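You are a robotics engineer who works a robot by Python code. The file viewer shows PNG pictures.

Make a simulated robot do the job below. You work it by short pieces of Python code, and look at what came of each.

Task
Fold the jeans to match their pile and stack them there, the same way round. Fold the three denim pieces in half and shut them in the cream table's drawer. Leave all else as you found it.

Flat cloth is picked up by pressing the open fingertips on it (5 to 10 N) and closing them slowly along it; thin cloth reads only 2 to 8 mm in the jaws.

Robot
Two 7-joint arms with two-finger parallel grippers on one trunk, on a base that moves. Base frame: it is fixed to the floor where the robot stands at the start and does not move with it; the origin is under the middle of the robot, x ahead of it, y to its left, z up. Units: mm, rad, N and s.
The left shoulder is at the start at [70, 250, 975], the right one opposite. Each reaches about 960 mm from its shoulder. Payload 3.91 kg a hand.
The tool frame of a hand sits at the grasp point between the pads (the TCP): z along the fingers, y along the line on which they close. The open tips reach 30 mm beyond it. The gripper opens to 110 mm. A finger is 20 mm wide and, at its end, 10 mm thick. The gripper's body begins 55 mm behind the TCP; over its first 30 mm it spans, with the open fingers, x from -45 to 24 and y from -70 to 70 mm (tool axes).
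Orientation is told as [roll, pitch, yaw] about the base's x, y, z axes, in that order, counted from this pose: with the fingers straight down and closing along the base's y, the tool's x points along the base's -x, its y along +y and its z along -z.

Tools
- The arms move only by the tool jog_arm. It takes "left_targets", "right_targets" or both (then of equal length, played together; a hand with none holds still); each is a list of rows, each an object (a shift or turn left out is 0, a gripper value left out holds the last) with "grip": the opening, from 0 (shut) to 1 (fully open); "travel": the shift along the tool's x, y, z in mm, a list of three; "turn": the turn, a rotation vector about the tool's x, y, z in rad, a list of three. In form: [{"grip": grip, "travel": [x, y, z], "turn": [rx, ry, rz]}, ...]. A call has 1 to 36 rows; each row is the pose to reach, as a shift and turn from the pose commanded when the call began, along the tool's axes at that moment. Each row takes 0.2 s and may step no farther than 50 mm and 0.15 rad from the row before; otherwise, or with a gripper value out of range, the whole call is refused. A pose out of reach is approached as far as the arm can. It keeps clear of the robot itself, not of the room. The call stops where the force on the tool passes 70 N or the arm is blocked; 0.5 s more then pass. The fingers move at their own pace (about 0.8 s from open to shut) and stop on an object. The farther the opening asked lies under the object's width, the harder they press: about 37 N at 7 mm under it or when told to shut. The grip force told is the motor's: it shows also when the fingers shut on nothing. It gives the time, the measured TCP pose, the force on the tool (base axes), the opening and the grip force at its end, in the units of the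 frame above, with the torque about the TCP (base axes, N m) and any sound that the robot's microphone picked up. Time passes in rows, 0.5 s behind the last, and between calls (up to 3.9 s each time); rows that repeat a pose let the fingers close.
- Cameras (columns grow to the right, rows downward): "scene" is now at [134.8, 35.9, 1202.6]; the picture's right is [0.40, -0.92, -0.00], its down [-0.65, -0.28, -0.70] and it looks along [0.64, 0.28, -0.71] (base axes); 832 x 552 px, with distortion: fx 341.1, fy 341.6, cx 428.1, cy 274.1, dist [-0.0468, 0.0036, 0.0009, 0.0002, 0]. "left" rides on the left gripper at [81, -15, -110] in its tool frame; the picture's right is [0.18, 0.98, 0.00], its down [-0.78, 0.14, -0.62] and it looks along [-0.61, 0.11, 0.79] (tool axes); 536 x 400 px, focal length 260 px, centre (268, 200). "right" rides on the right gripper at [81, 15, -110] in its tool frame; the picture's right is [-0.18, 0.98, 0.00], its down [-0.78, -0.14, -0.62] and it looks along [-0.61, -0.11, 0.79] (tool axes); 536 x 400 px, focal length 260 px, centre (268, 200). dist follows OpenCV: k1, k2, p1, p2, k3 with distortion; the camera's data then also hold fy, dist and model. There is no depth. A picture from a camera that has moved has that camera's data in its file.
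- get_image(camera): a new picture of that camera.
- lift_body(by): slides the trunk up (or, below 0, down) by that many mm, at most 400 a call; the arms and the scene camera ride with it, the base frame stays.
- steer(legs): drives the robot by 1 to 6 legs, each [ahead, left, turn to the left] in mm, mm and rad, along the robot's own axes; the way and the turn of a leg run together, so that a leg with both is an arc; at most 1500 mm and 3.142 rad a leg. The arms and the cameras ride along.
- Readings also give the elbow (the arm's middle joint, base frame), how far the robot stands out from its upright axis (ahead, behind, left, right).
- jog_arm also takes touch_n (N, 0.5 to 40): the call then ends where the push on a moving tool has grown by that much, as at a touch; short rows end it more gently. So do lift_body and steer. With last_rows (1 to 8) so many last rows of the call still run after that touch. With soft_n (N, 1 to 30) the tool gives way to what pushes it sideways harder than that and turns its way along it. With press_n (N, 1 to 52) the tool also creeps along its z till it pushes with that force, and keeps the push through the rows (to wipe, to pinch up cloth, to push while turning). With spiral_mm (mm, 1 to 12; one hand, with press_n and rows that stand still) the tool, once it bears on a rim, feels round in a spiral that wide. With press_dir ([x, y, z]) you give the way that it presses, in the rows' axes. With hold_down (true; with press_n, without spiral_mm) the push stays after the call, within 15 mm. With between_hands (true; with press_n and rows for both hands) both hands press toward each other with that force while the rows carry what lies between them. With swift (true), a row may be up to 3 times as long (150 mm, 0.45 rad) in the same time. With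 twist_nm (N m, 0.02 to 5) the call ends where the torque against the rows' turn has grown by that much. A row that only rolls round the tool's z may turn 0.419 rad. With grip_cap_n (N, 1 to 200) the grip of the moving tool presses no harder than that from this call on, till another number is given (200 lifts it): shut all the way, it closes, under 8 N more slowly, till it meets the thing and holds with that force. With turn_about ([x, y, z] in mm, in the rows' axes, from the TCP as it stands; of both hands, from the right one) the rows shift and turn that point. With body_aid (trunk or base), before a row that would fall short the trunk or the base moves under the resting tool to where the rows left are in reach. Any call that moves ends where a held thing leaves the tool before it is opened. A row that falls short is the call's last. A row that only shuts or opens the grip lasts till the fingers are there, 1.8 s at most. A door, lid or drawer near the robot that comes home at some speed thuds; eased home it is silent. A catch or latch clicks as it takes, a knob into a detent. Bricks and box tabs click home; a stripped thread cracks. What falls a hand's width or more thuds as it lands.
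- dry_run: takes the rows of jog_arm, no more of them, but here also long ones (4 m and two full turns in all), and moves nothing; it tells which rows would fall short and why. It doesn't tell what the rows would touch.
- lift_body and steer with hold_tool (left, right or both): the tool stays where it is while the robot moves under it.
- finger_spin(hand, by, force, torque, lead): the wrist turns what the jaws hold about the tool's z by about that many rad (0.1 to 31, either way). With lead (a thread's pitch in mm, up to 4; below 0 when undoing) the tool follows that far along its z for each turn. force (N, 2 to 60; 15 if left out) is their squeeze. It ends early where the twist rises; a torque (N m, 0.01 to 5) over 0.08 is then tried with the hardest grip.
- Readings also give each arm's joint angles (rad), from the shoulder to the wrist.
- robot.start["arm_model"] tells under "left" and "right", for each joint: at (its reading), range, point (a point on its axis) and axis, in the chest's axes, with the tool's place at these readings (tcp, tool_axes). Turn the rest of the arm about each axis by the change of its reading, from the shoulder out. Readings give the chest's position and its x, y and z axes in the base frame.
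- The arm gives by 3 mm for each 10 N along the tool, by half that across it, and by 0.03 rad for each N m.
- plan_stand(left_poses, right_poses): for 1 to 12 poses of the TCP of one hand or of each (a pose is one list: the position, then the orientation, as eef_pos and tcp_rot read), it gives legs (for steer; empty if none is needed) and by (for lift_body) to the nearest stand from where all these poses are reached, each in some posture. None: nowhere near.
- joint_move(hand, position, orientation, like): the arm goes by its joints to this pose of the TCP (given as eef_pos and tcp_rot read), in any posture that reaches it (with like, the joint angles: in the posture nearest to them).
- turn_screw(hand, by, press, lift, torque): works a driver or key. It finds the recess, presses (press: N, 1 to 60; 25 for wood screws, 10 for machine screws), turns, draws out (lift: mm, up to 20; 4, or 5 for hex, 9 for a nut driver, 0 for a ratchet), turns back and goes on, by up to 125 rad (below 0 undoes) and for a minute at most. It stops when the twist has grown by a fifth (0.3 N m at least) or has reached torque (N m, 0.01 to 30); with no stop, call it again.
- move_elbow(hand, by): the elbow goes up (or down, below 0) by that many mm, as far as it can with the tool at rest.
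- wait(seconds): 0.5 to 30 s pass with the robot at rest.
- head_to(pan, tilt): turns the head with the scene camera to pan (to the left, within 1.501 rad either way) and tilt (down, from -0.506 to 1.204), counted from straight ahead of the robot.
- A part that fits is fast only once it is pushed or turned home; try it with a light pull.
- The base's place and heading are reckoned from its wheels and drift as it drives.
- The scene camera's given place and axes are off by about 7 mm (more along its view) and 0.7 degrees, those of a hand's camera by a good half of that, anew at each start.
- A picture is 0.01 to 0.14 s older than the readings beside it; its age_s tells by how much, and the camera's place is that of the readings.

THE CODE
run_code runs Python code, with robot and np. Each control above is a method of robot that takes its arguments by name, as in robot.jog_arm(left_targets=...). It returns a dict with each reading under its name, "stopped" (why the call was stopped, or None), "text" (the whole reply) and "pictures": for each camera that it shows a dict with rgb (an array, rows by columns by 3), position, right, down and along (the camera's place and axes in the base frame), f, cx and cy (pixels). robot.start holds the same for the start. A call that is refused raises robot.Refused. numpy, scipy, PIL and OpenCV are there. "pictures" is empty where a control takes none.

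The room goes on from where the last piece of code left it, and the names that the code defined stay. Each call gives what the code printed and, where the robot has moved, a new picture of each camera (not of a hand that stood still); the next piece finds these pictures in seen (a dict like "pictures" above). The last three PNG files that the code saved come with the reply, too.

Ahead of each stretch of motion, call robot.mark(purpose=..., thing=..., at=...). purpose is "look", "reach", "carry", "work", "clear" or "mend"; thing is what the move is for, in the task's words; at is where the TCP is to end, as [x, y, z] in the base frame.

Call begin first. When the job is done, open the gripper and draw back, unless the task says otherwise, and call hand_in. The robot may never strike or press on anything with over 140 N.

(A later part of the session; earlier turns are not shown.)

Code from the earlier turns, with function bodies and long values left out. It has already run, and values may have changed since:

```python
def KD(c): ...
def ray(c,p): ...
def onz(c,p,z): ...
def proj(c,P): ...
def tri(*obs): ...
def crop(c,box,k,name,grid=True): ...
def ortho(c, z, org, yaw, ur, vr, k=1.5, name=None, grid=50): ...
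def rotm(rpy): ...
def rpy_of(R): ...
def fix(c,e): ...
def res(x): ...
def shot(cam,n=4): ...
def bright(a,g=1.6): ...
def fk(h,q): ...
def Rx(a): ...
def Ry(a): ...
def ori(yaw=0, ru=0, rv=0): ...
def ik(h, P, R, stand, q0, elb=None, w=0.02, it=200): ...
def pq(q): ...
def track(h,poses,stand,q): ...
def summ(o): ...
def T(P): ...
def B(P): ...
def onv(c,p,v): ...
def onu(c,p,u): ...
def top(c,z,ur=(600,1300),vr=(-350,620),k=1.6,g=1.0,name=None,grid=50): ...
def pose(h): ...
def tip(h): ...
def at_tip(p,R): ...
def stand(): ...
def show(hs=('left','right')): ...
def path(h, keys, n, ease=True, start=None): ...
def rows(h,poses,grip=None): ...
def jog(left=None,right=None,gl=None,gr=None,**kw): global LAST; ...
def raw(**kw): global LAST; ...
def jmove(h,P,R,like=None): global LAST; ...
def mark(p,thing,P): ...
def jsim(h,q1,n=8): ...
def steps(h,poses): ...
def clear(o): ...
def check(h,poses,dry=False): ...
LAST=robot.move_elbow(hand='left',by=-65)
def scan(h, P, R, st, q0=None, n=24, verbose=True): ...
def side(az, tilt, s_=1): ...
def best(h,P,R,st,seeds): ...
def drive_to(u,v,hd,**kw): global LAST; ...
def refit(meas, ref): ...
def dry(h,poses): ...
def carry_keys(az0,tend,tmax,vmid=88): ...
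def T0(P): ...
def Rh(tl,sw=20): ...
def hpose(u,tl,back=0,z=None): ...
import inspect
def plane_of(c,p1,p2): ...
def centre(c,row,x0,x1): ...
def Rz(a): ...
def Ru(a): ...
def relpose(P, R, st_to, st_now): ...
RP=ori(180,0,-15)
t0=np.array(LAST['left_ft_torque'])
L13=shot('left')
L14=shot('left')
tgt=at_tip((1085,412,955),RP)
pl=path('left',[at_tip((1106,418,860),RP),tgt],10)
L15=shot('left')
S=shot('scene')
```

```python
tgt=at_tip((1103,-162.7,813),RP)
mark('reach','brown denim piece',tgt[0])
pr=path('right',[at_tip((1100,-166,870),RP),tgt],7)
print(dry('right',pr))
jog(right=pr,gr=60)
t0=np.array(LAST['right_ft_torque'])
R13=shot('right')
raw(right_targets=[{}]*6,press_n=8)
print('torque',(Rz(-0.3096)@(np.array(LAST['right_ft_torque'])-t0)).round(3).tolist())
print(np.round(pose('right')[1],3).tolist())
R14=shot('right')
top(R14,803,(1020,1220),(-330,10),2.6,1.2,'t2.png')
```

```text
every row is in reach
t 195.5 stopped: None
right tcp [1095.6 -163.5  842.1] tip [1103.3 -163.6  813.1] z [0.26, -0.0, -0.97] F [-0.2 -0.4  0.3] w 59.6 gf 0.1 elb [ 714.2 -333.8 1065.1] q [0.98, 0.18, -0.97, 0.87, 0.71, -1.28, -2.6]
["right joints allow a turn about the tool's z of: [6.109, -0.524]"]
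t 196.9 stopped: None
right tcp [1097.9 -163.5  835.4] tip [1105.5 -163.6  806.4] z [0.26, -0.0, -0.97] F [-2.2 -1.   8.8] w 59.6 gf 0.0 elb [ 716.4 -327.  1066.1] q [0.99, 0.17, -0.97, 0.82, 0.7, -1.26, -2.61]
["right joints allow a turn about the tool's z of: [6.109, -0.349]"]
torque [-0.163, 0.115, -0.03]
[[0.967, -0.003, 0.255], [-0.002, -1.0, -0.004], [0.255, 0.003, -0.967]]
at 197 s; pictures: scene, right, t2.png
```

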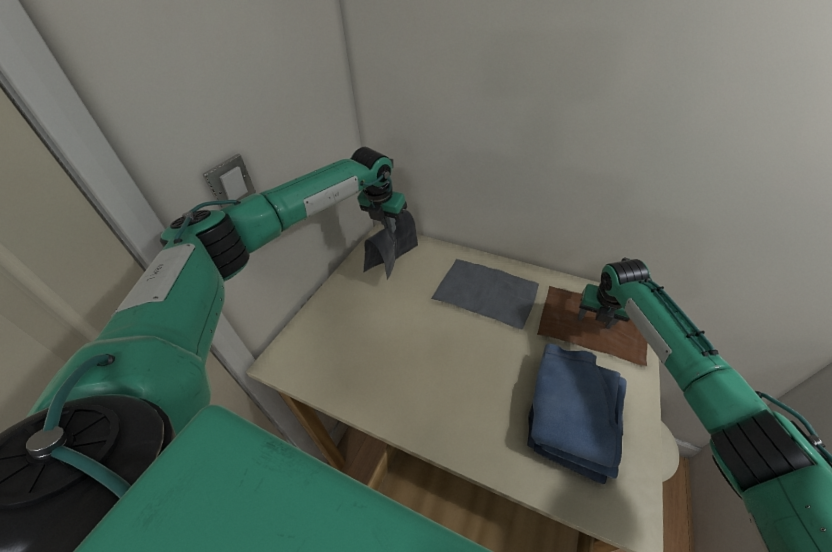

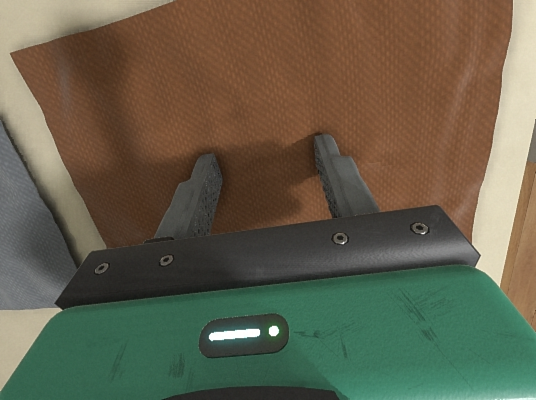

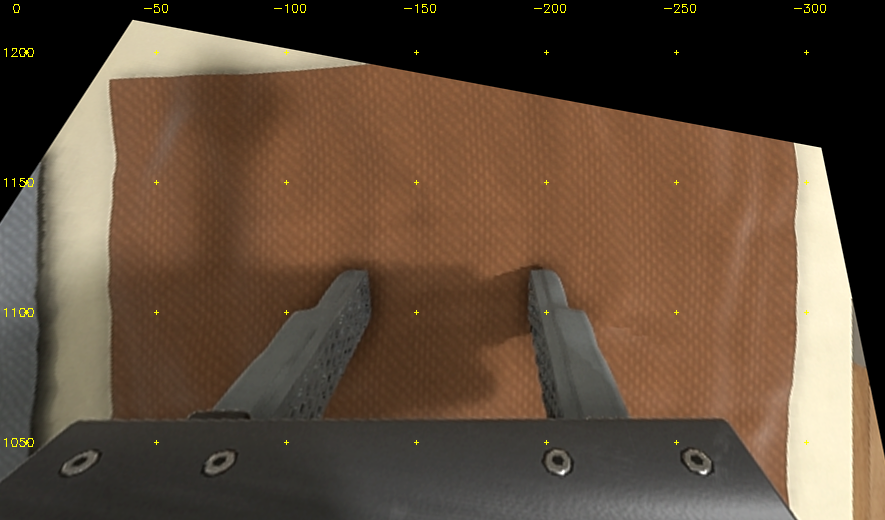

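```python
mark('work','brown denim piece',pose('right')[0])
tn=(-0.006*np.array([0.967,0,0.255])).tolist()
raw(right_targets=[dict(turn=tn,grip=60/110)]+[dict(grip=x/110,turn=tn) for x in (50,40,30,20,10,0,0)],press_n=8)
R15=shot('right'); S=shot('scene')
top(R15,803,(1020,1220),(-330,10),2.6,1.2,'t2.png')
crop(bright(S['rgb'],1.6),(520,260,680,380),6,'s.png',grid=False)
```

```text
t 209.1 stopped: None
right tcp [1099.1 -163.   835.3] tip [1106.9 -163.2  806.3] z [0.26, -0.01, -0.97] F [-0.4 -0.8  8.5] w 2.6 gf 12.9 elb [ 716.7 -326.3 1066.1] q [0.99, 0.16, -0.98, 0.82, 0.7, -1.26, -2.61]
["right joints allow a turn about the tool's z of: [6.109, -0.349]"]
at 209 s; pictures: scene, right, t2.png, s.png
```

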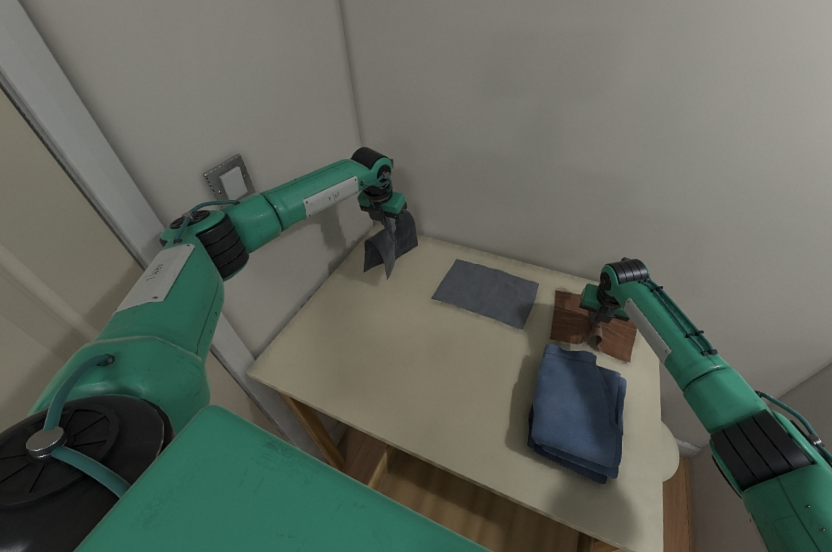

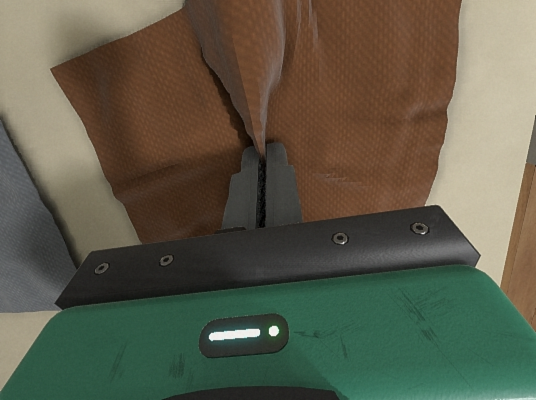

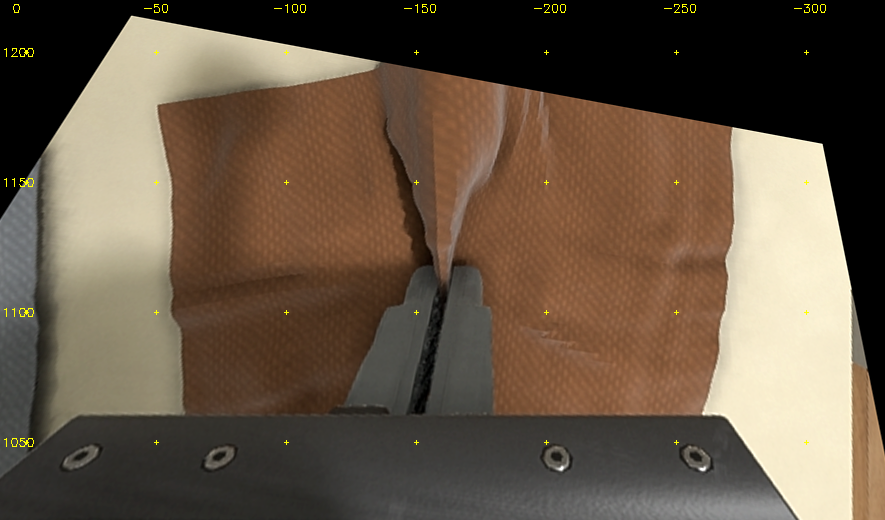

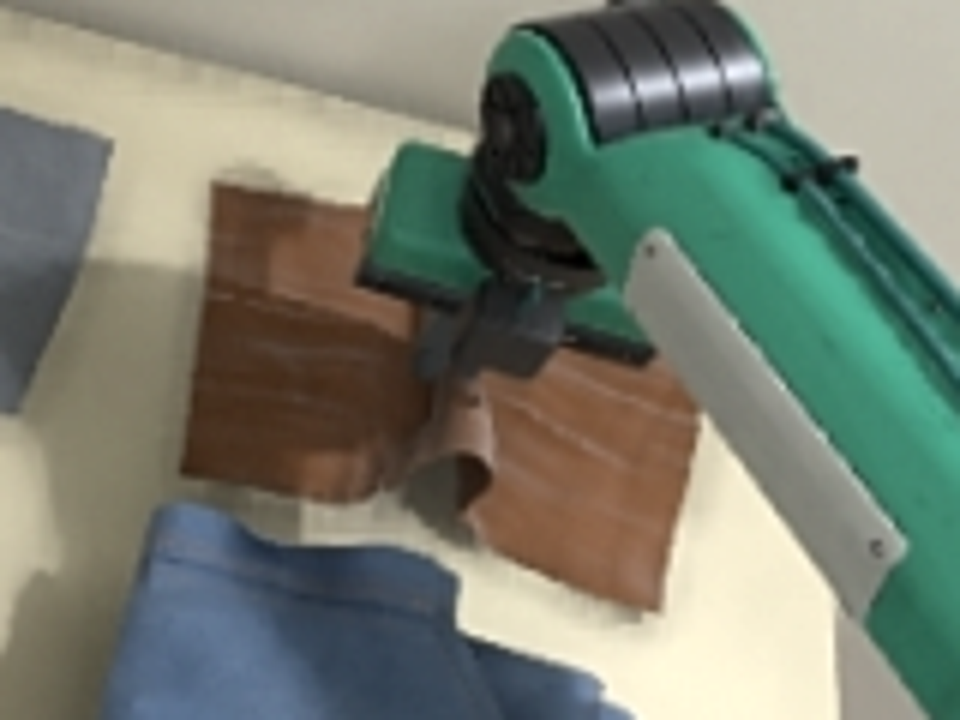

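```python
tr=at_tip((1088,-170,1040),RP); tl=at_tip((1040,260,955),RP)
mark('work','brown denim piece',tr[0])
pr=path('right',[at_tip((1107,-163,880),RP),tr],13); pl=path('left',[tl],13)
check('right',pr,dry=True); check('left',pl,dry=True)
```

```text
right (22.5, 0.003) elb v -374..-327 z 1071..1143 u 720..744 err 0.2 marg 0.30 q0 [1.0, 0.17, -0.97, 0.83, 0.71, -1.29, -2.61] q1 [1.18, 0.29, -0.88, 1.19, 0.82, -1.71, -2.52] handle 793 wall 185 table 188 | every row is in reach
left (15.2, 0.001) elb v 475..495 z 1178..1188 u 666..681 err 0.2 marg 0.64 q0 [1.24, 0.79, -1.26, 1.11, -1.88, 1.29, 0.31] q1 [1.23, 0.72, -1.3, 1.42, -1.99, 1.37, 0.69] handle 136 wall 27 table 312 | every row is in reach
at 209 s; pictures: scene
```

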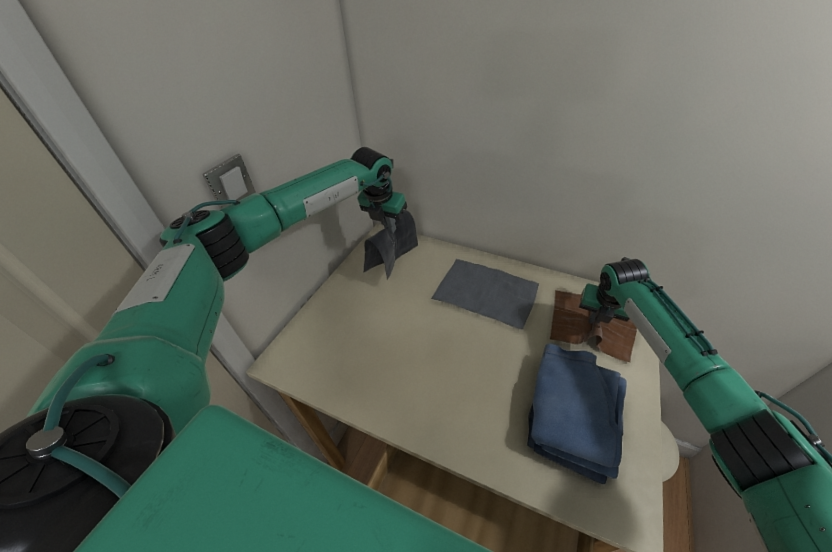

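```python
jog(right=pr)
R16=shot('right'); S=shot('scene')
crop(bright(S['rgb'],1.6),(560,160,760,360),4,'s.png',grid=False)
```

```text
t 212.2 stopped: None
right tcp [1079.9 -171.  1065.1] tip [1087.6 -171.  1036.1] z [0.26, 0.0, -0.97] F [-0.1 -0.2 -0.1] w 2.6 gf 13.6 elb [ 740.5 -379.2 1137. ] q [1.17, 0.3, -0.88, 1.22, 0.82, -1.71, -2.51]
["right joints allow a turn about the tool's z of: [5.411, -0.524]"]
at 213 s; pictures: scene, right, s.png
```

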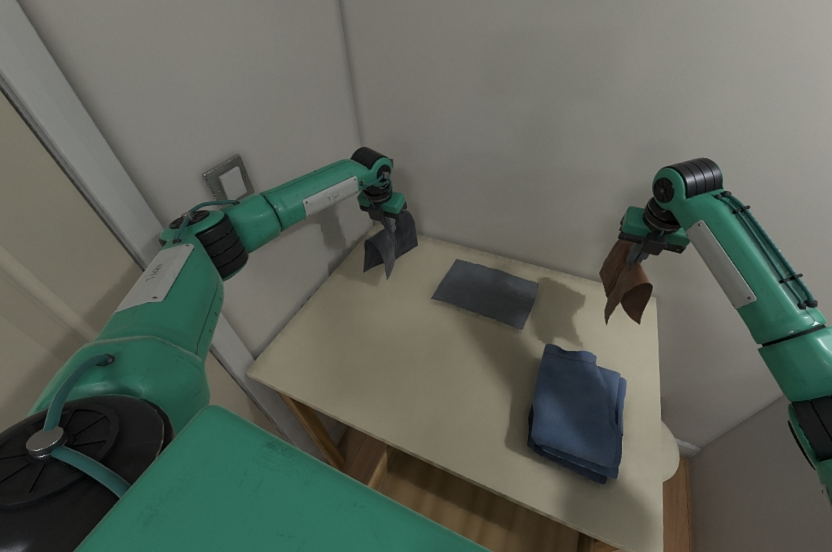

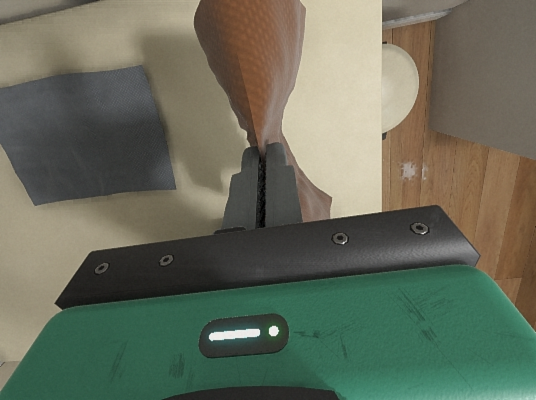

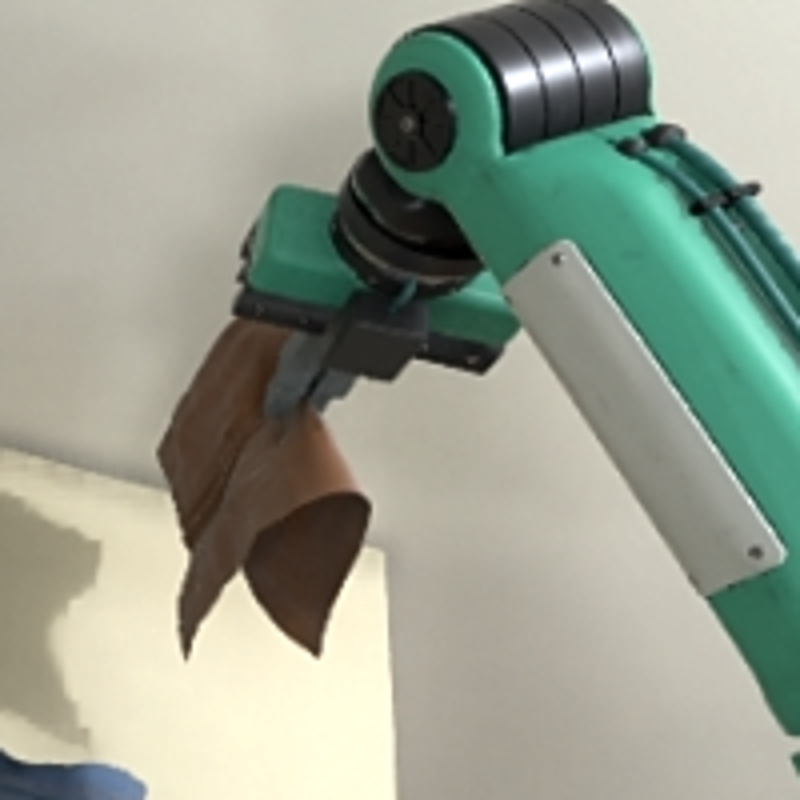

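```python
def LR(roll): return Ru(roll)@RP
def lay_keys(sg,u0,vr,vend):
    # sg=+1: comes over the left rim (at v=vr) moving -v ; sg=-1: over the right rim moving +v
    return [at_tip((u0,vr+sg*85,818),LR(sg*18)),at_tip((u0,vr+sg*8,797),LR(sg*25)),at_tip((u0,vr-sg*50,748),LR(sg*25)),at_tip((u0,vr-sg*105,718),LR(sg*25)),at_tip((u0,vend,708),LR(sg*25))]
sn=stand()
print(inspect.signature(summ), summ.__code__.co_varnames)
for KS in ((170,-110,0.0,1275),(170,-70,0.0,1275)):
    print(KS)
    for h,sg,vr,ve in (('left',1,195,-45),('right',-1,-212,-90)):
        P,R_=pose(h); st0=relpose(P,R_,sn,KS)
        if h=='left': pre=[at_tip((740,290,950),LR(6)),at_tip((560,282,935),LR(12))]
        else: pre=[at_tip((740,-310,1025),LR(-6)),at_tip((560,-300,950),LR(-12))]
        ps=path(h,pre+lay_keys(sg,527,vr,ve),36,start=st0)
        o=track(h,ps,KS,np.array(LAST[h+'_joint angles']))
        print(h,summ(o),clear(o) if h=='left' else '')
```

```text
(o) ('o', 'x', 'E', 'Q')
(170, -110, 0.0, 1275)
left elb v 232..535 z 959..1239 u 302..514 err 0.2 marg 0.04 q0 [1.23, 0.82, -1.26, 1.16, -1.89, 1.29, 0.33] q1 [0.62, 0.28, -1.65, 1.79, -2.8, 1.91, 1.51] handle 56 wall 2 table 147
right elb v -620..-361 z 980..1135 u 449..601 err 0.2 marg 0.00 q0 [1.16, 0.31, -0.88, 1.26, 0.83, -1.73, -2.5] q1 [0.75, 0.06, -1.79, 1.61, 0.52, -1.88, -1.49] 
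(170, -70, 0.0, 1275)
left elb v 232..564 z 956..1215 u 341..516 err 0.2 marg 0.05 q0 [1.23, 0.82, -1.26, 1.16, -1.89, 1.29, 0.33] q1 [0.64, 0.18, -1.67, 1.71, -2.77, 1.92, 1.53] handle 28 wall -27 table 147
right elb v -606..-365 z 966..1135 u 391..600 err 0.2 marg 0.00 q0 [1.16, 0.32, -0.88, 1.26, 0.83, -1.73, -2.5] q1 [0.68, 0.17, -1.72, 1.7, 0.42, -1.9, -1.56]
at 213 s; pictures: none, as the robot has not moved
```

```python
def q_with_elbow(h,P,R_,st,q0,dz):
    # raise elbow step by step in the model
    q=np.array(q0,float)
    o=track(h,[(P,R_)],st,q); 
    return o
o=track('left',[pose('left')],sn,np.array(LAST['left_joint angles'])); print(o[0])
r=ik('left',*pose('left'),sn,np.array(LAST['left_joint angles'])); print(type(r),len(r),r)
```

```text
(array([ 1.2,  0.8, -1.3,  1.1, -1.9,  1.3,  0.3]), array([[ 383.7,  149.6, 1276.1],
       [ 384.2,  225.2, 1276.2],
       [ 464.7,  310. , 1249.2],
       [ 667.1,  494.6, 1187.7],
       [ 786.1,  481.2, 1178.6],
       [1028.1,  412.9, 1168.9],
       [1041.9,  412.8, 1115.7]]), np.float64(0.05487681445570824), np.float64(0.7204004919167428))
<class 'tuple'> 3 (array([ 1.2,  0.8, -1.3,  1.1, -1.9,  1.3,  0.3]), array([[ 383.7,  149.6, 1276.1],
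       [ 384.2,  225.2, 1276.2],
       [ 464.7,  310. , 1249.2],
       [ 667.2,  494.5, 1187.7],
       [ 786.1,  481.2, 1178.6],
       [1028.1,  412.9, 1168.9],
       [1042. ,  412.8, 1115.7]]), 5.102551002404476e-05)
at 213 s; pictures: none, as the robot has not moved
```

```python
def raise_q(h,P,R_,st,q0,dz):
    q=np.array(q0,float); q,pts,e=ik(h,P,R_,st,q)
    z0=pts[3][2]
    for i in range(200):
        if (pts[3][2]-z0)*np.sign(dz)>=abs(dz): break
        q2,pts2,e=ik(h,P,R_,st,q,elb=pts[3]+np.array([0,0,12*np.sign(dz)]),w=0.1,it=30)
        q2,pts2,e=ik(h,P,R_,st,q2)
        if abs(pts2[3][2]-pts[3][2])<0.05: break
        q,pts=q2,pts2
    return q,pts[3]
for KS in ((170,-110,0.0,1275),):
    for h,sg,vr,ve in (('left',1,195,-45),('right',-1,-212,-90)):
        P,R_=pose(h); st0=relpose(P,R_,sn,KS)
        if h=='left': pre=[at_tip((740,275,950),LR(10)),at_tip((560,275,935),LR(18))]
        else: pre=[at_tip((740,-310,1025),LR(-6)),at_tip((560,-300,950),LR(-12))]
        ps=path(h,pre+lay_keys(sg,527,vr,ve),36,start=st0)
        for dz in (40,80,120,160):
            q,el=raise_q(h,*st0,KS,LAST[h+'_joint angles'],dz)
            o=track(h,ps,KS,q)
            print(h,dz,el.round(),summ(o),clear(o) if h=='left' else '')
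```

```text
left 40 [ 530.  417. 1234.] elb v 215..528 z 1010..1254 u 343..532 err 0.0 marg 0.06 q0 [1.43, 0.84, -1.63, 1.16, -1.69, 1.15, 0.37] q1 [0.84, 0.23, -1.9, 1.79, -2.57, 1.8, 1.73] handle 93 wall 9 table 145
left 80 [ 537.  412. 1268.] elb v 194..525 z 1047..1295 u 358..566 err 0.1 marg 0.06 q0 [1.57, 0.82, -1.89, 1.16, -1.54, 1.05, 0.37] q1 [0.98, 0.18, -2.05, 1.79, -2.43, 1.71, 1.85] handle 133 wall 12 table 145
left 120 [ 550.  394. 1315.] elb v 173..513 z 1076..1386 u 385..589 err 0.2 marg 0.00 q0 [1.76, 0.74, -2.28, 1.16, -1.28, 0.88, 0.34] q1 [1.07, 0.12, -2.17, 1.79, -2.34, 1.63, 1.94] handle 161 wall 24 table 145
left 160 [ 563.  369. 1350.] elb v 173..513 z 1076..1389 u 385..589 err 0.2 marg 0.00 q0 [1.87, 0.65, -2.53, 1.16, -1.05, 0.76, 0.27] q1 [1.07, 0.12, -2.17, 1.79, -2.34, 1.63, 1.94] handle 161 wall 24 table 145
right 40 [ 612. -484. 1185.] elb v -627..-363 z 975..1182 u 463..607 err 0.2 marg 0.01 q0 [1.29, 0.39, -1.14, 1.26, 1.04, -1.6, -2.4] q1 [0.73, 0.06, -1.77, 1.61, 0.5, -1.88, -1.51] 
right 80 [ 615. -497. 1229.] elb v -639..-354 z 999..1228 u 512..610 err 0.2 marg 0.07 q0 [1.43, 0.43, -1.39, 1.26, 1.22, -1.48, -2.34] q1 [0.82, 0.04, -1.87, 1.61, 0.61, -1.83, -1.42] 
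right 120 [ 617. -500. 1264.] elb v -638..-337 z 1033..1271 u 529..612 err 0.2 marg 0.07 q0 [1.54, 0.44, -1.58, 1.26, 1.36, -1.37, -2.31] q1 [0.94, -0.01, -2.0, 1.61, 0.76, -1.75, -1.32] 
right 160 [ 617. -494. 1311.] elb v -624..-306 z 1081..1339 u 536..617 err 0.0 marg 0.07 q0 [1.69, 0.42, -1.84, 1.26, 1.54, -1.23, -2.3] q1 [1.08, -0.09, -2.17, 1.61, 0.93, -1.61, -1.19]
at 213 s; pictures: none, as the robot has not moved
```

```python
def lay_keys(sg,u0,vr,vend,rl=22):
    return [at_tip((u0,vr+sg*72,818),LR(sg*18)),at_tip((u0,vr+sg*8,797),LR(sg*rl)),at_tip((u0,vr-sg*50,748),LR(sg*rl)),at_tip((u0,vr-sg*105,718),LR(sg*rl)),at_tip((u0,vend,708),LR(sg*rl))]
for KS in ((170,-170,0.0,1275),(120,-130,0.0,1275),(120,-150,0.05,1275),(150,-130,0.0,1375)):
    print(KS)
    for h,sg,vr,ve in (('left',1,195,-45),('right',-1,-212,-90)):
        P,R_=pose(h); st0=relpose(P,R_,sn,KS); st0=(st0[0]+np.array([0,0,KS[3]-1275]),st0[1])
        if h=='left': pre=[at_tip((740,270,945),LR(10)),at_tip((565,270,925),LR(18))]
        else: pre=[at_tip((760,-340,1000),LR(-6)),at_tip((565,-300,930),LR(-16))]
        ps=path(h,pre+lay_keys(sg,527,vr,ve),36,start=st0)
        for dz in (0,80):
            q,el=raise_q(h,*st0,KS,LAST[h+'_joint angles'],dz) if dz else (np.array(LAST[h+'_joint angles']),np.zeros(3))
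            o=track(h,ps,KS,q)
            Q=np.array([x[0] for x in o])
            print(' ',h,dz,summ(o),clear(o) if h=='left' else '', 'J4max %.2f J6max %.2f'%(Q[:,3].max(),abs(Q[:,5]).max()))
```

```text
(170, -170, 0.0, 1275)
  left 0 elb v 240..479 z 978..1248 u 284..514 err 0.2 marg 0.03 q0 [1.23, 0.82, -1.26, 1.16, -1.89, 1.29, 0.32] q1 [0.63, 0.46, -1.66, 1.91, -2.81, 1.81, 1.51] handle 102 wall 58 table 149 J4max 2.38 J6max 1.81
  left 80 elb v 202..478 z 1062..1290 u 296..559 err 0.1 marg 0.13 q0 [1.57, 0.82, -1.89, 1.16, -1.54, 1.04, 0.36] q1 [1.0, 0.35, -2.09, 1.91, -2.51, 1.63, 1.85] handle 157 wall 59 table 149 J4max 2.38 J6max 1.63
  right 0 elb v -634..-371 z 986..1135 u 515..601 err 0.2 marg 0.01 q0 [1.16, 0.31, -0.88, 1.25, 0.82, -1.73, -2.5] q1 [0.76, -0.07, -1.8, 1.49, 0.57, -1.82, -1.47]  J4max 2.31 J6max 2.00
  right 80 elb v -662..-362 z 1009..1227 u 535..611 err 0.2 marg 0.11 q0 [1.43, 0.43, -1.39, 1.25, 1.22, -1.47, -2.34] q1 [0.85, -0.09, -1.89, 1.49, 0.68, -1.77, -1.39]  J4max 2.31 J6max 1.90
(120, -130, 0.0, 1275)
  left 0 elb v 237..502 z 984..1214 u 296..466 err 0.2 marg 0.12 q0 [1.23, 0.82, -1.27, 1.16, -1.89, 1.29, 0.33] q1 [0.71, 0.34, -1.64, 1.77, -2.73, 1.78, 1.47] handle 90 wall 35 table 149 J4max 2.30 J6max 1.78
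  left 80 elb v 202..497 z 1076..1294 u 332..530 err 0.0 marg 0.22 q0 [1.57, 0.82, -1.89, 1.16, -1.54, 1.05, 0.37] q1 [1.06, 0.25, -2.06, 1.77, -2.41, 1.57, 1.78] handle 154 wall 40 table 149 J4max 2.30 J6max 1.57
  right 0 elb v -608..-376 z 963..1135 u 428..551 err 0.2 marg 0.00 q0 [1.16, 0.31, -0.88, 1.25, 0.83, -1.72, -2.51] q1 [0.67, 0.04, -1.6, 1.51, 0.39, -1.84, -1.69]  J4max 2.25 J6max 2.01
  right 80 elb v -640..-365 z 1016..1227 u 486..560 err 0.2 marg 0.18 q0 [1.43, 0.43, -1.39, 1.25, 1.22, -1.47, -2.35] q1 [0.87, 0.01, -1.84, 1.51, 0.65, -1.73, -1.49]  J4max 2.25 J6max 1.83
(120, -150, 0.05, 1275)
  left 0 elb v 235..487 z 986..1211 u 273..440 err 0.2 marg 0.11 q0 [1.23, 0.81, -1.27, 1.16, -1.89, 1.29, 0.33] q1 [0.71, 0.35, -1.64, 1.77, -2.74, 1.76, 1.42] handle 108 wall 50 table 149 J4max 2.25 J6max 1.76
  left 80 elb v 203..483 z 1078..1295 u 311..513 err 0.0 marg 0.26 q0 [1.57, 0.81, -1.89, 1.16, -1.54, 1.05, 0.37] q1 [1.06, 0.25, -2.07, 1.77, -2.43, 1.56, 1.74] handle 159 wall 54 table 149 J4max 2.25 J6max 1.56
  right 0 elb v -615..-376 z 971..1135 u 459..568 err 0.2 marg 0.00 q0 [1.16, 0.32, -0.88, 1.25, 0.83, -1.72, -2.5] q1 [0.71, 0.04, -1.63, 1.49, 0.45, -1.83, -1.62]  J4max 2.26 J6max 2.01
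  right 80 elb v -647..-364 z 1017..1227 u 507..580 err 0.2 marg 0.16 q0 [1.43, 0.43, -1.39, 1.25, 1.22, -1.47, -2.35] q1 [0.88, 0.01, -1.83, 1.49, 0.67, -1.73, -1.46]  J4max 2.26 J6max 1.84
(150, -130, 0.0, 1375)
  left 0 elb v 216..495 z 1052..1284 u 327..497 err 0.0 marg 0.00 q0 [1.22, 0.81, -1.27, 1.14, -1.89, 1.28, 0.32] q1 [0.59, 0.29, -1.71, 1.54, -2.84, 1.59, 1.51] handle 134 wall 42 table 149 J4max 2.21 J6max 1.59
  left 80 elb v 184..485 z 1110..1367 u 385..515 err 0.0 marg 0.11 q0 [1.56, 0.81, -1.89, 1.14, -1.54, 1.03, 0.36] q1 [0.86, 0.2, -2.08, 1.54, -2.57, 1.47, 1.77] handle 190 wall 52 table 149 J4max 2.21 J6max 1.47
  right 0 elb v -609..-357 z 1010..1233 u 370..580 err 0.1 marg 0.08 q0 [1.15, 0.31, -0.88, 1.24, 0.82, -1.71, -2.51] q1 [0.41, -0.0, -1.46, 1.28, 0.08, -1.66, -1.82]  J4max 2.17 J6max 1.93
  right 80 elb v -639..-348 z 1065..1324 u 473..591 err 0.0 marg 0.29 q0 [1.42, 0.43, -1.39, 1.24, 1.22, -1.46, -2.36] q1 [0.69, -0.03, -1.86, 1.28, 0.49, -1.58, -1.53]  J4max 2.17 J6max 1.72
at 213 s; pictures: none, as the robot has not moved
```

```python
KS=(125,-160,0.02,1275)
mark('carry','denim pieces',relpose(*pose('left'),stand(),KS)[0])
drive_to(125,-160,0.02)
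S=shot('scene')
top(S,800,(380,1300),(-350,620),1.3,1.5,'t1.png')
show()
```

```text
stand [127.61, -157.8, 0.02, 1275.3] None
t 215.2 stopped: None
left tcp [882.5 298.1 978.6] tip [890.  298.2 949.6] z [0.25, 0.0, -0.97] F [ 0.4 -0.  -0.5] w 2.6 gf 19.3 elb [ 466.6  372.1 1186. ] q [1.24, 0.8, -1.26, 1.11, -1.88, 1.28, 0.3]
right tcp [ 899.9 -285.8 1064.4] tip [ 907.6 -285.5 1035.4] z [0.26, 0.01, -0.97] F [-0.3 -0.4 -0.1] w 2.6 gf 12.9 elb [ 564.7 -502.2 1137. ] q [1.17, 0.3, -0.88, 1.22, 0.82, -1.7, -2.51]
at 216 s; pictures: scene, right, left, t1.png
```

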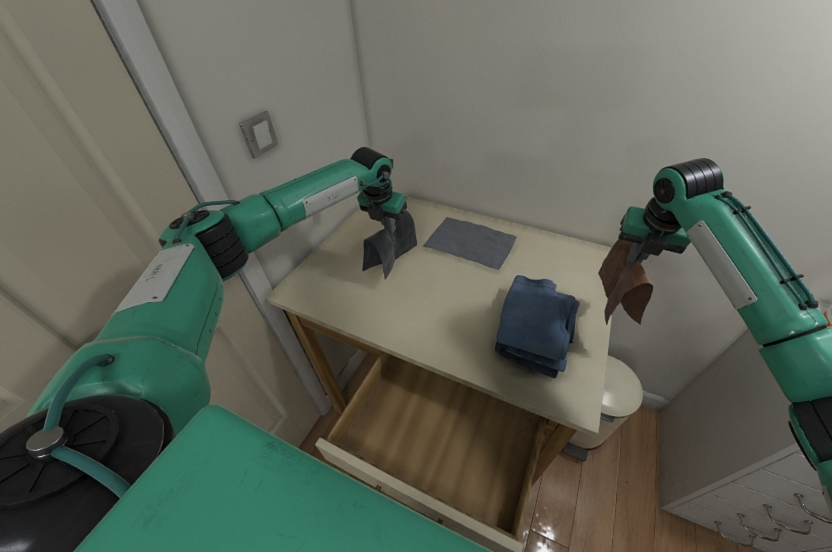

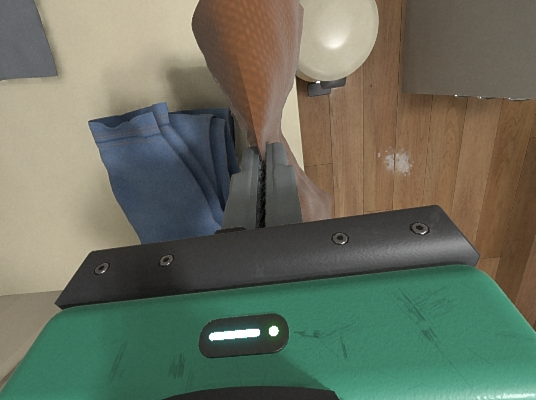

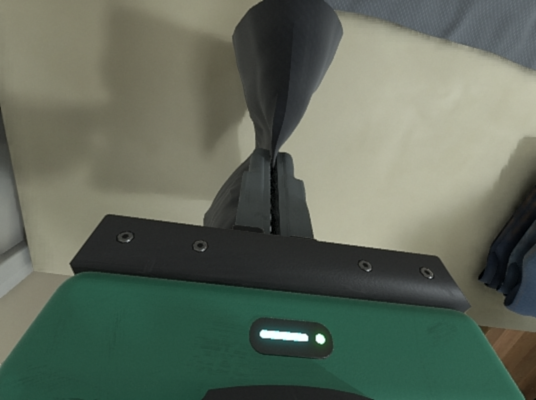

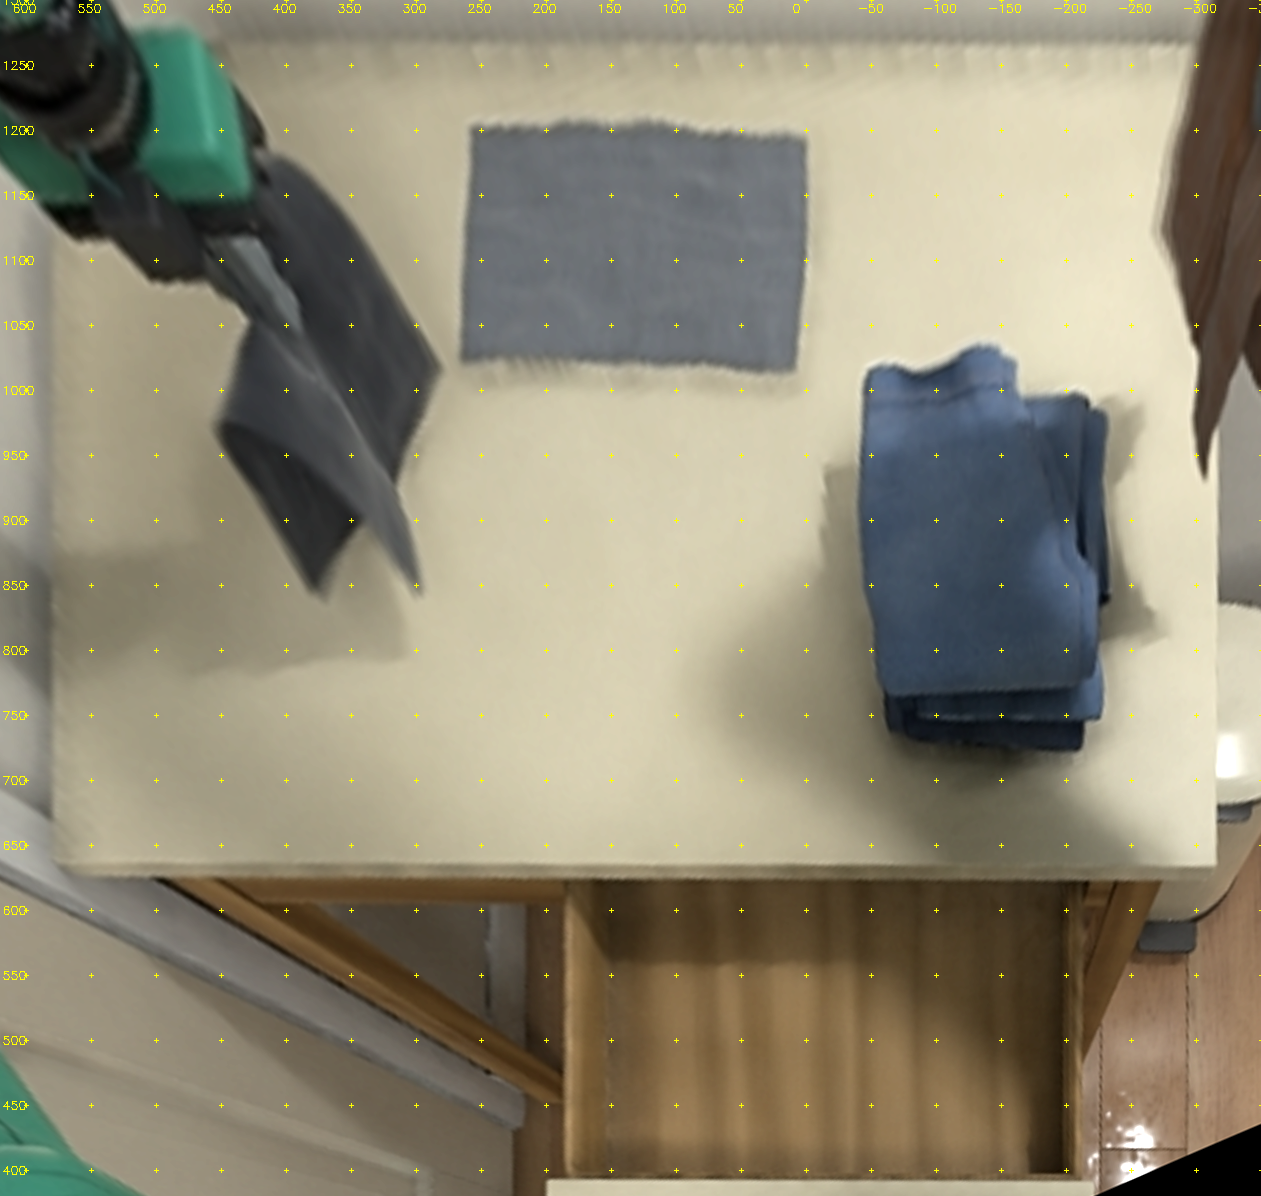

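```python
keys=[at_tip((730,272,948),LR(8)),at_tip((560,268,932),LR(15)),at_tip((530,267,880),LR(17)),at_tip((527,265,822),LR(18))]
pl=path('left',keys,18)
check('left',pl,dry=True)
full=pl+path('left',lay_keys(1,527,195,-45)[1:],16,start=pl[-1])
print(dry('left',full))
```

```text
left (34.8, 0.026) elb v 381..486 z 1188..1231 u 263..461 err 0.0 marg 0.20 q0 [1.23, 0.83, -1.27, 1.17, -1.89, 1.29, 0.33] q1 [0.83, 1.3, -1.56, 2.21, -2.58, 1.31, 1.12] handle 149 wall 51 table 234 | every row is in reach
every row is in reach
at 218 s; pictures: scene
```

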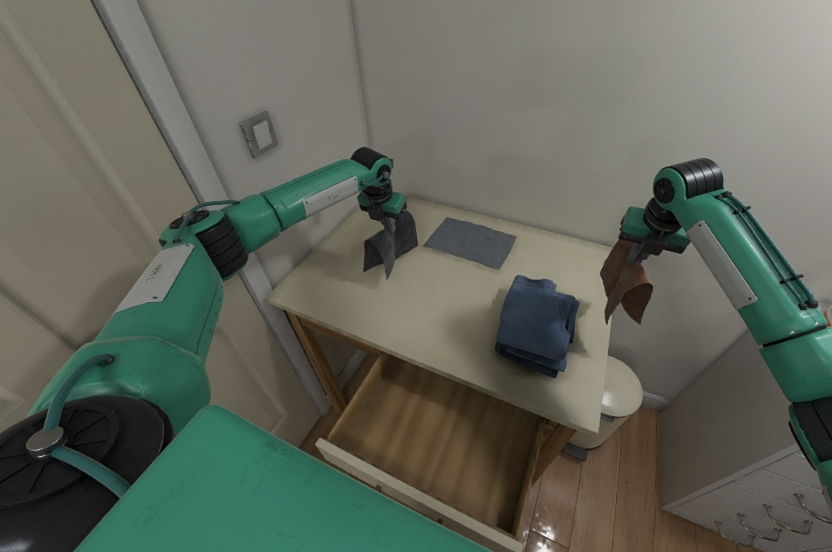

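```python
mark('carry','black denim piece',at_tip((527,-45,708),LR(22))[0])
jog(left=pl)
S=shot('scene'); L17=shot('left')
crop(bright(S['rgb'],1.8),(240,260,560,540),3,'s.png')
crop(bright(L17['rgb'],1.8),(0,0,536,300),2,'l.png')
```

```text
t 221.9 stopped: None
left tcp [518.4 256.1 849.2] tip [526.2 265.  821.6] z [0.26, 0.3, -0.92] F [-0.2  0.1 -0.6] w 2.6 gf 19.0 elb [ 279.   475.1 1188. ] q [0.81, 1.3, -1.55, 2.21, -2.6, 1.3, 1.13]
["left joints allow a turn about the tool's z of: [4.363, -1.92]"]
at 223 s; pictures: scene, left, s.png, l.png
```

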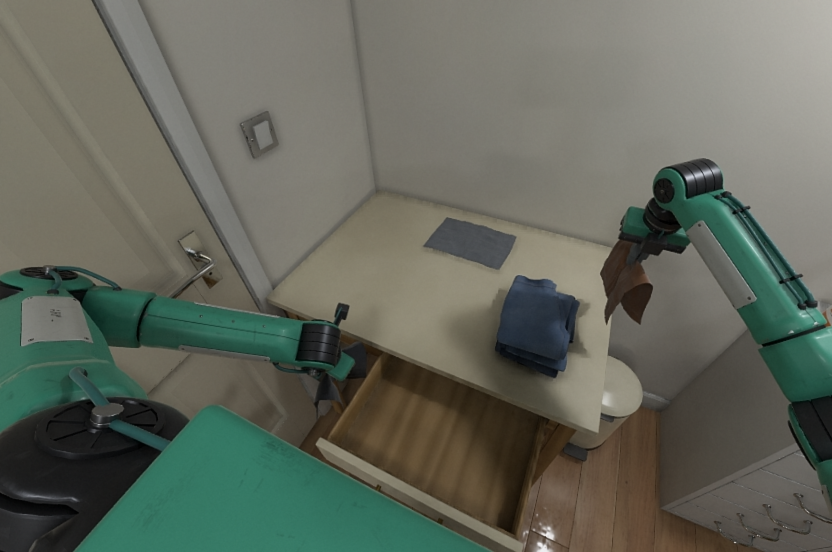

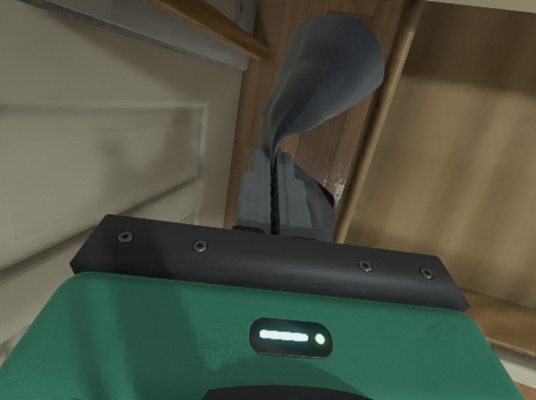

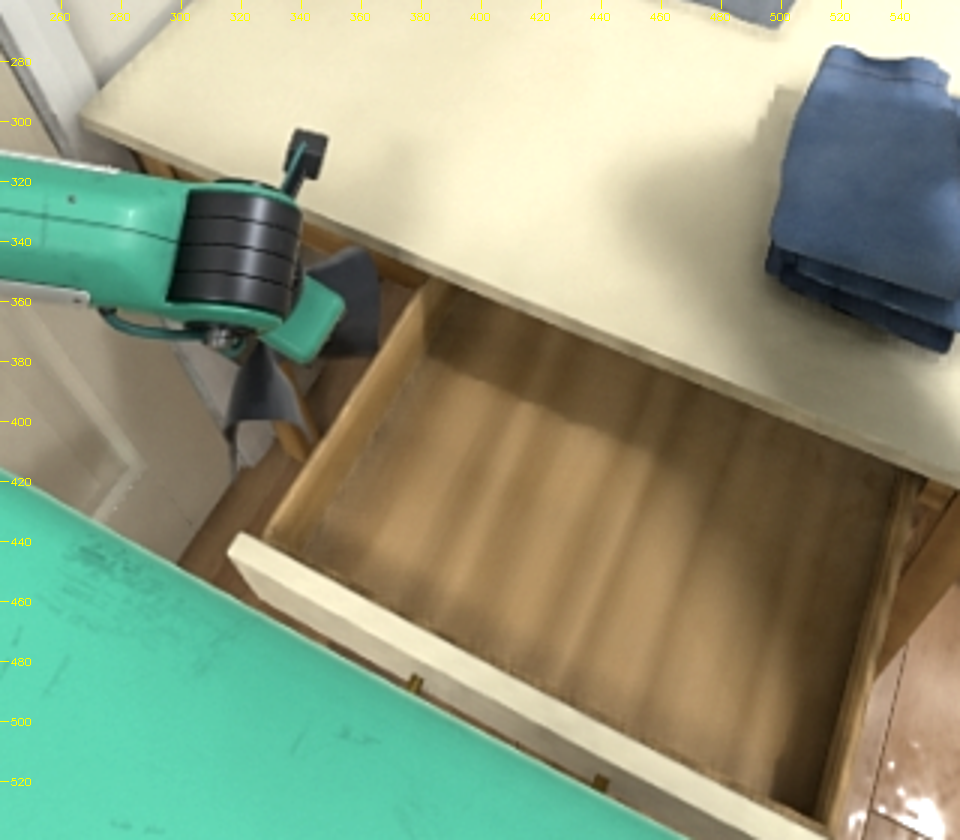

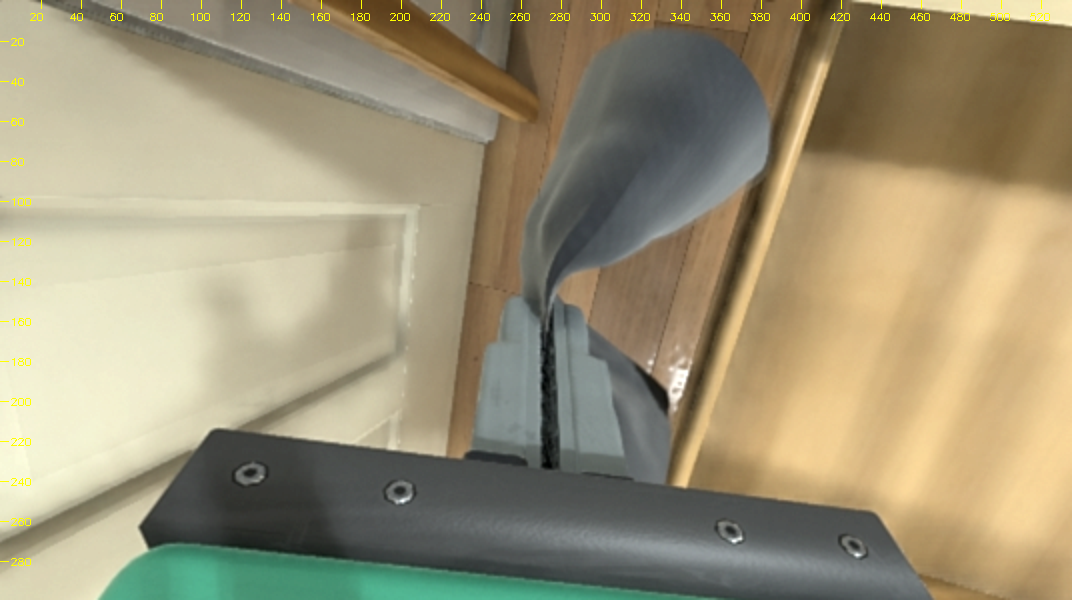

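```python
def vz(c,px):
    a=T(onz(c,px,700)); o=T(np.array(c['position'])); return o,a-o
def inter(c1,p1,c2,p2):
    o1,d1=vz(c1,p1); o2,d2=vz(c2,p2)
    t=np.linalg.solve(np.array([d1[1:],-d2[1:]]).T,(o2-o1)[1:]); return (o1+t[0]*d1).round(1).tolist(),(o2+t[1]*d2).round(1).tolist()
print(inter(L17,(411,30),S,(383.5,353.5)),inter(L17,(341,235),S,(330,437)))
print('table edge',[T(onz(L17,p,780)).round(1).tolist() for p in ((440,3),(530,12))])
print('front inner',[T(onz(L17,p,768)).round(1).tolist() for p in ((470,312),(530,330),(500,345),(530,356))])
print('far end of ridge',T(onz(L17,(335,14),825)).round(1))
top(L17,765,(350,680),(0,350),2.5,1.8,'t2.png')
top(S,765,(350,680),(-250,350),2.0,1.8,'t1.png')
```

```text
([618.7, 199.8, 749.5], [643.6, 199.8, 749.5]) ([452.2, 201.5, 747.7], [411.6, 201.5, 747.7])
table edge [[625.6, 193.7, 780.0], [626.2, 148.4, 780.0]]
front inner [[425.4, 87.0, 768.0], [425.6, 42.8, 768.0], [402.9, 54.1, 768.0], [401.4, 31.0, 768.0]]
far end of ridge [602.  246.6 825. ]
at 223 s; pictures: t2.png, t1.png
```

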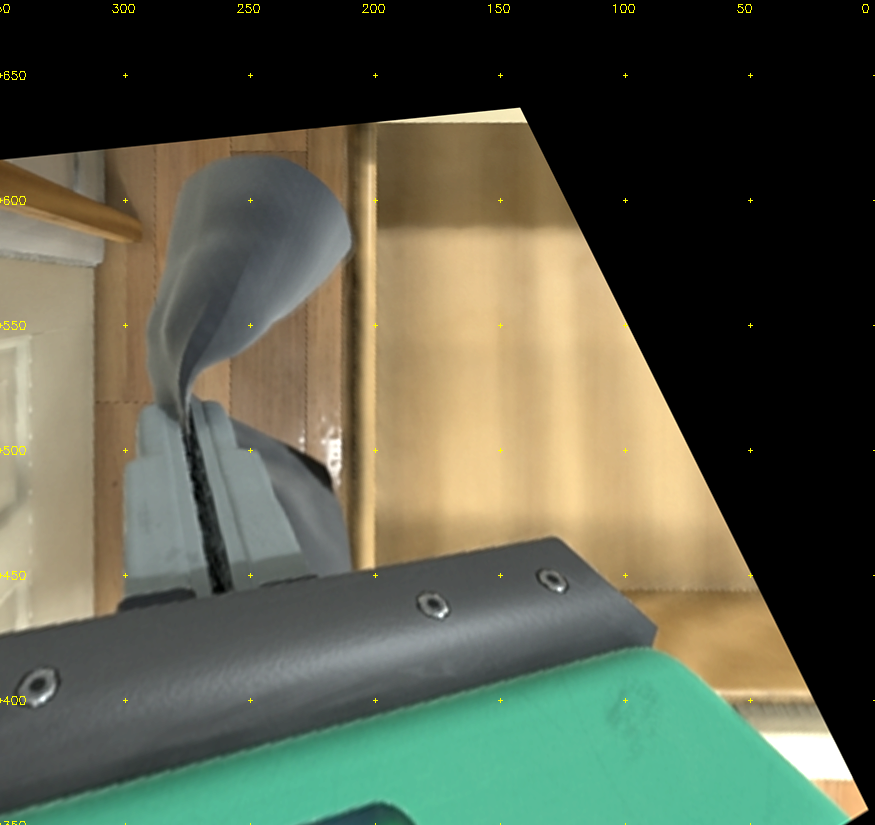

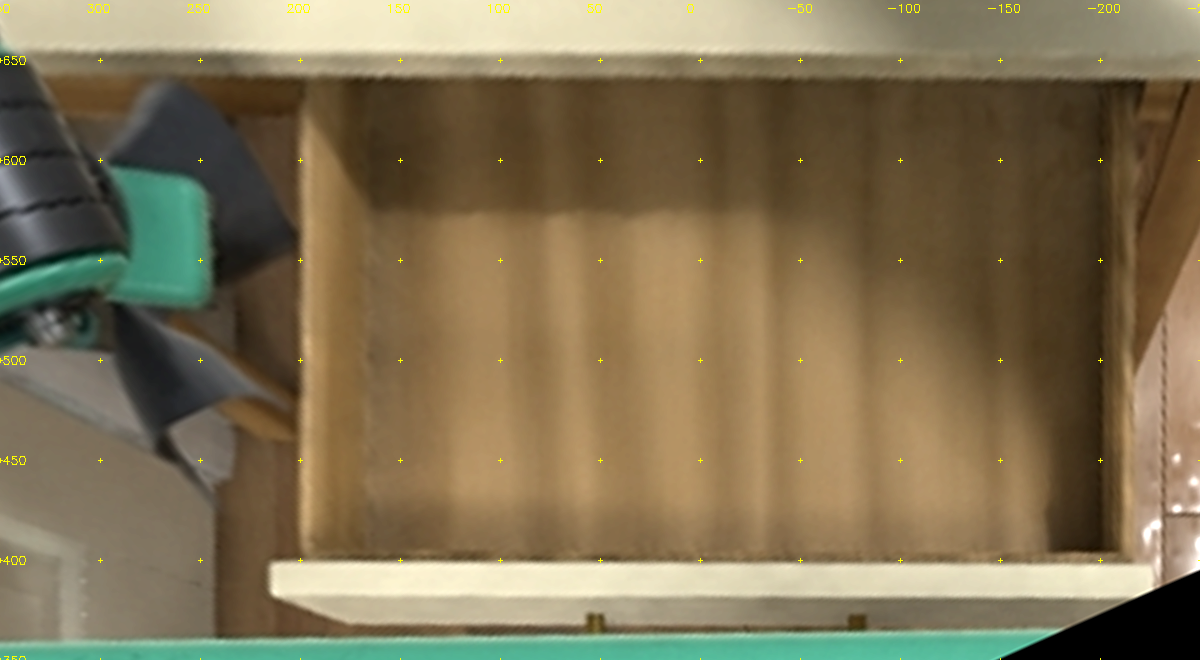

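```python
u0=523
keys=[at_tip((u0,205,788),LR(21)),at_tip((u0,150,745),LR(22)),at_tip((u0,95,718),LR(22)),at_tip((u0,30,712),LR(22)),at_tip((u0,-40,710),LR(22))]
pl=path('left',keys,20)
check('left',pl,dry=True)
print(np.round([p[0]+30*p[1][:,2] for p in pl]).tolist())
jog(left=pl)
S=shot('scene'); L18=shot('left')
crop(bright(S['rgb'],1.8),(300,320,560,550),4,'s.png')
crop(bright(L18['rgb'],1.8),(0,0,536,300),2,'l.png')
```

```text
left (21.6, 0.014) elb v 242..473 z 985..1182 u 288..426 err 0.2 marg 0.08 q0 [0.81, 1.27, -1.55, 2.21, -2.6, 1.33, 1.14] q1 [0.68, 0.41, -1.62, 1.83, -2.77, 1.77, 1.44] handle 110 wall 64 table 154 | every row is in reach
[[526.0, 256.0, 818.0], [525.0, 246.0, 812.0], [524.0, 234.0, 806.0], [523.0, 221.0, 798.0], [523.0, 207.0, 789.0], [523.0, 192.0, 778.0], [523.0, 177.0, 766.0], [523.0, 161.0, 753.0], [523.0, 144.0, 741.0], [523.0, 126.0, 730.0], [523.0, 107.0, 721.0], [523.0, 87.0, 717.0], [523.0, 67.0, 714.0], [523.0, 47.0, 713.0], [523.0, 28.0, 712.0], [523.0, 11.0, 711.0], [523.0, -4.0, 711.0], [523.0, -18.0, 710.0], [523.0, -30.0, 710.0], [523.0, -40.0, 710.0]]
t 227.9 stopped: None
left tcp [514.5 -50.4 736.1] tip [522.2 -39.4 709.2] z [0.26, 0.36, -0.9] F [-0.2  0.3 -0.4] w 2.6 gf 20.0 elb [ 487.   226.3 1037.8] q [0.92, 0.37, -1.92, 1.83, -2.57, 1.66, 1.66]
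["left joints allow a turn about the tool's z of: [5.061, -1.571]"]
at 228 s; pictures: scene, left, s.png, l.png
```

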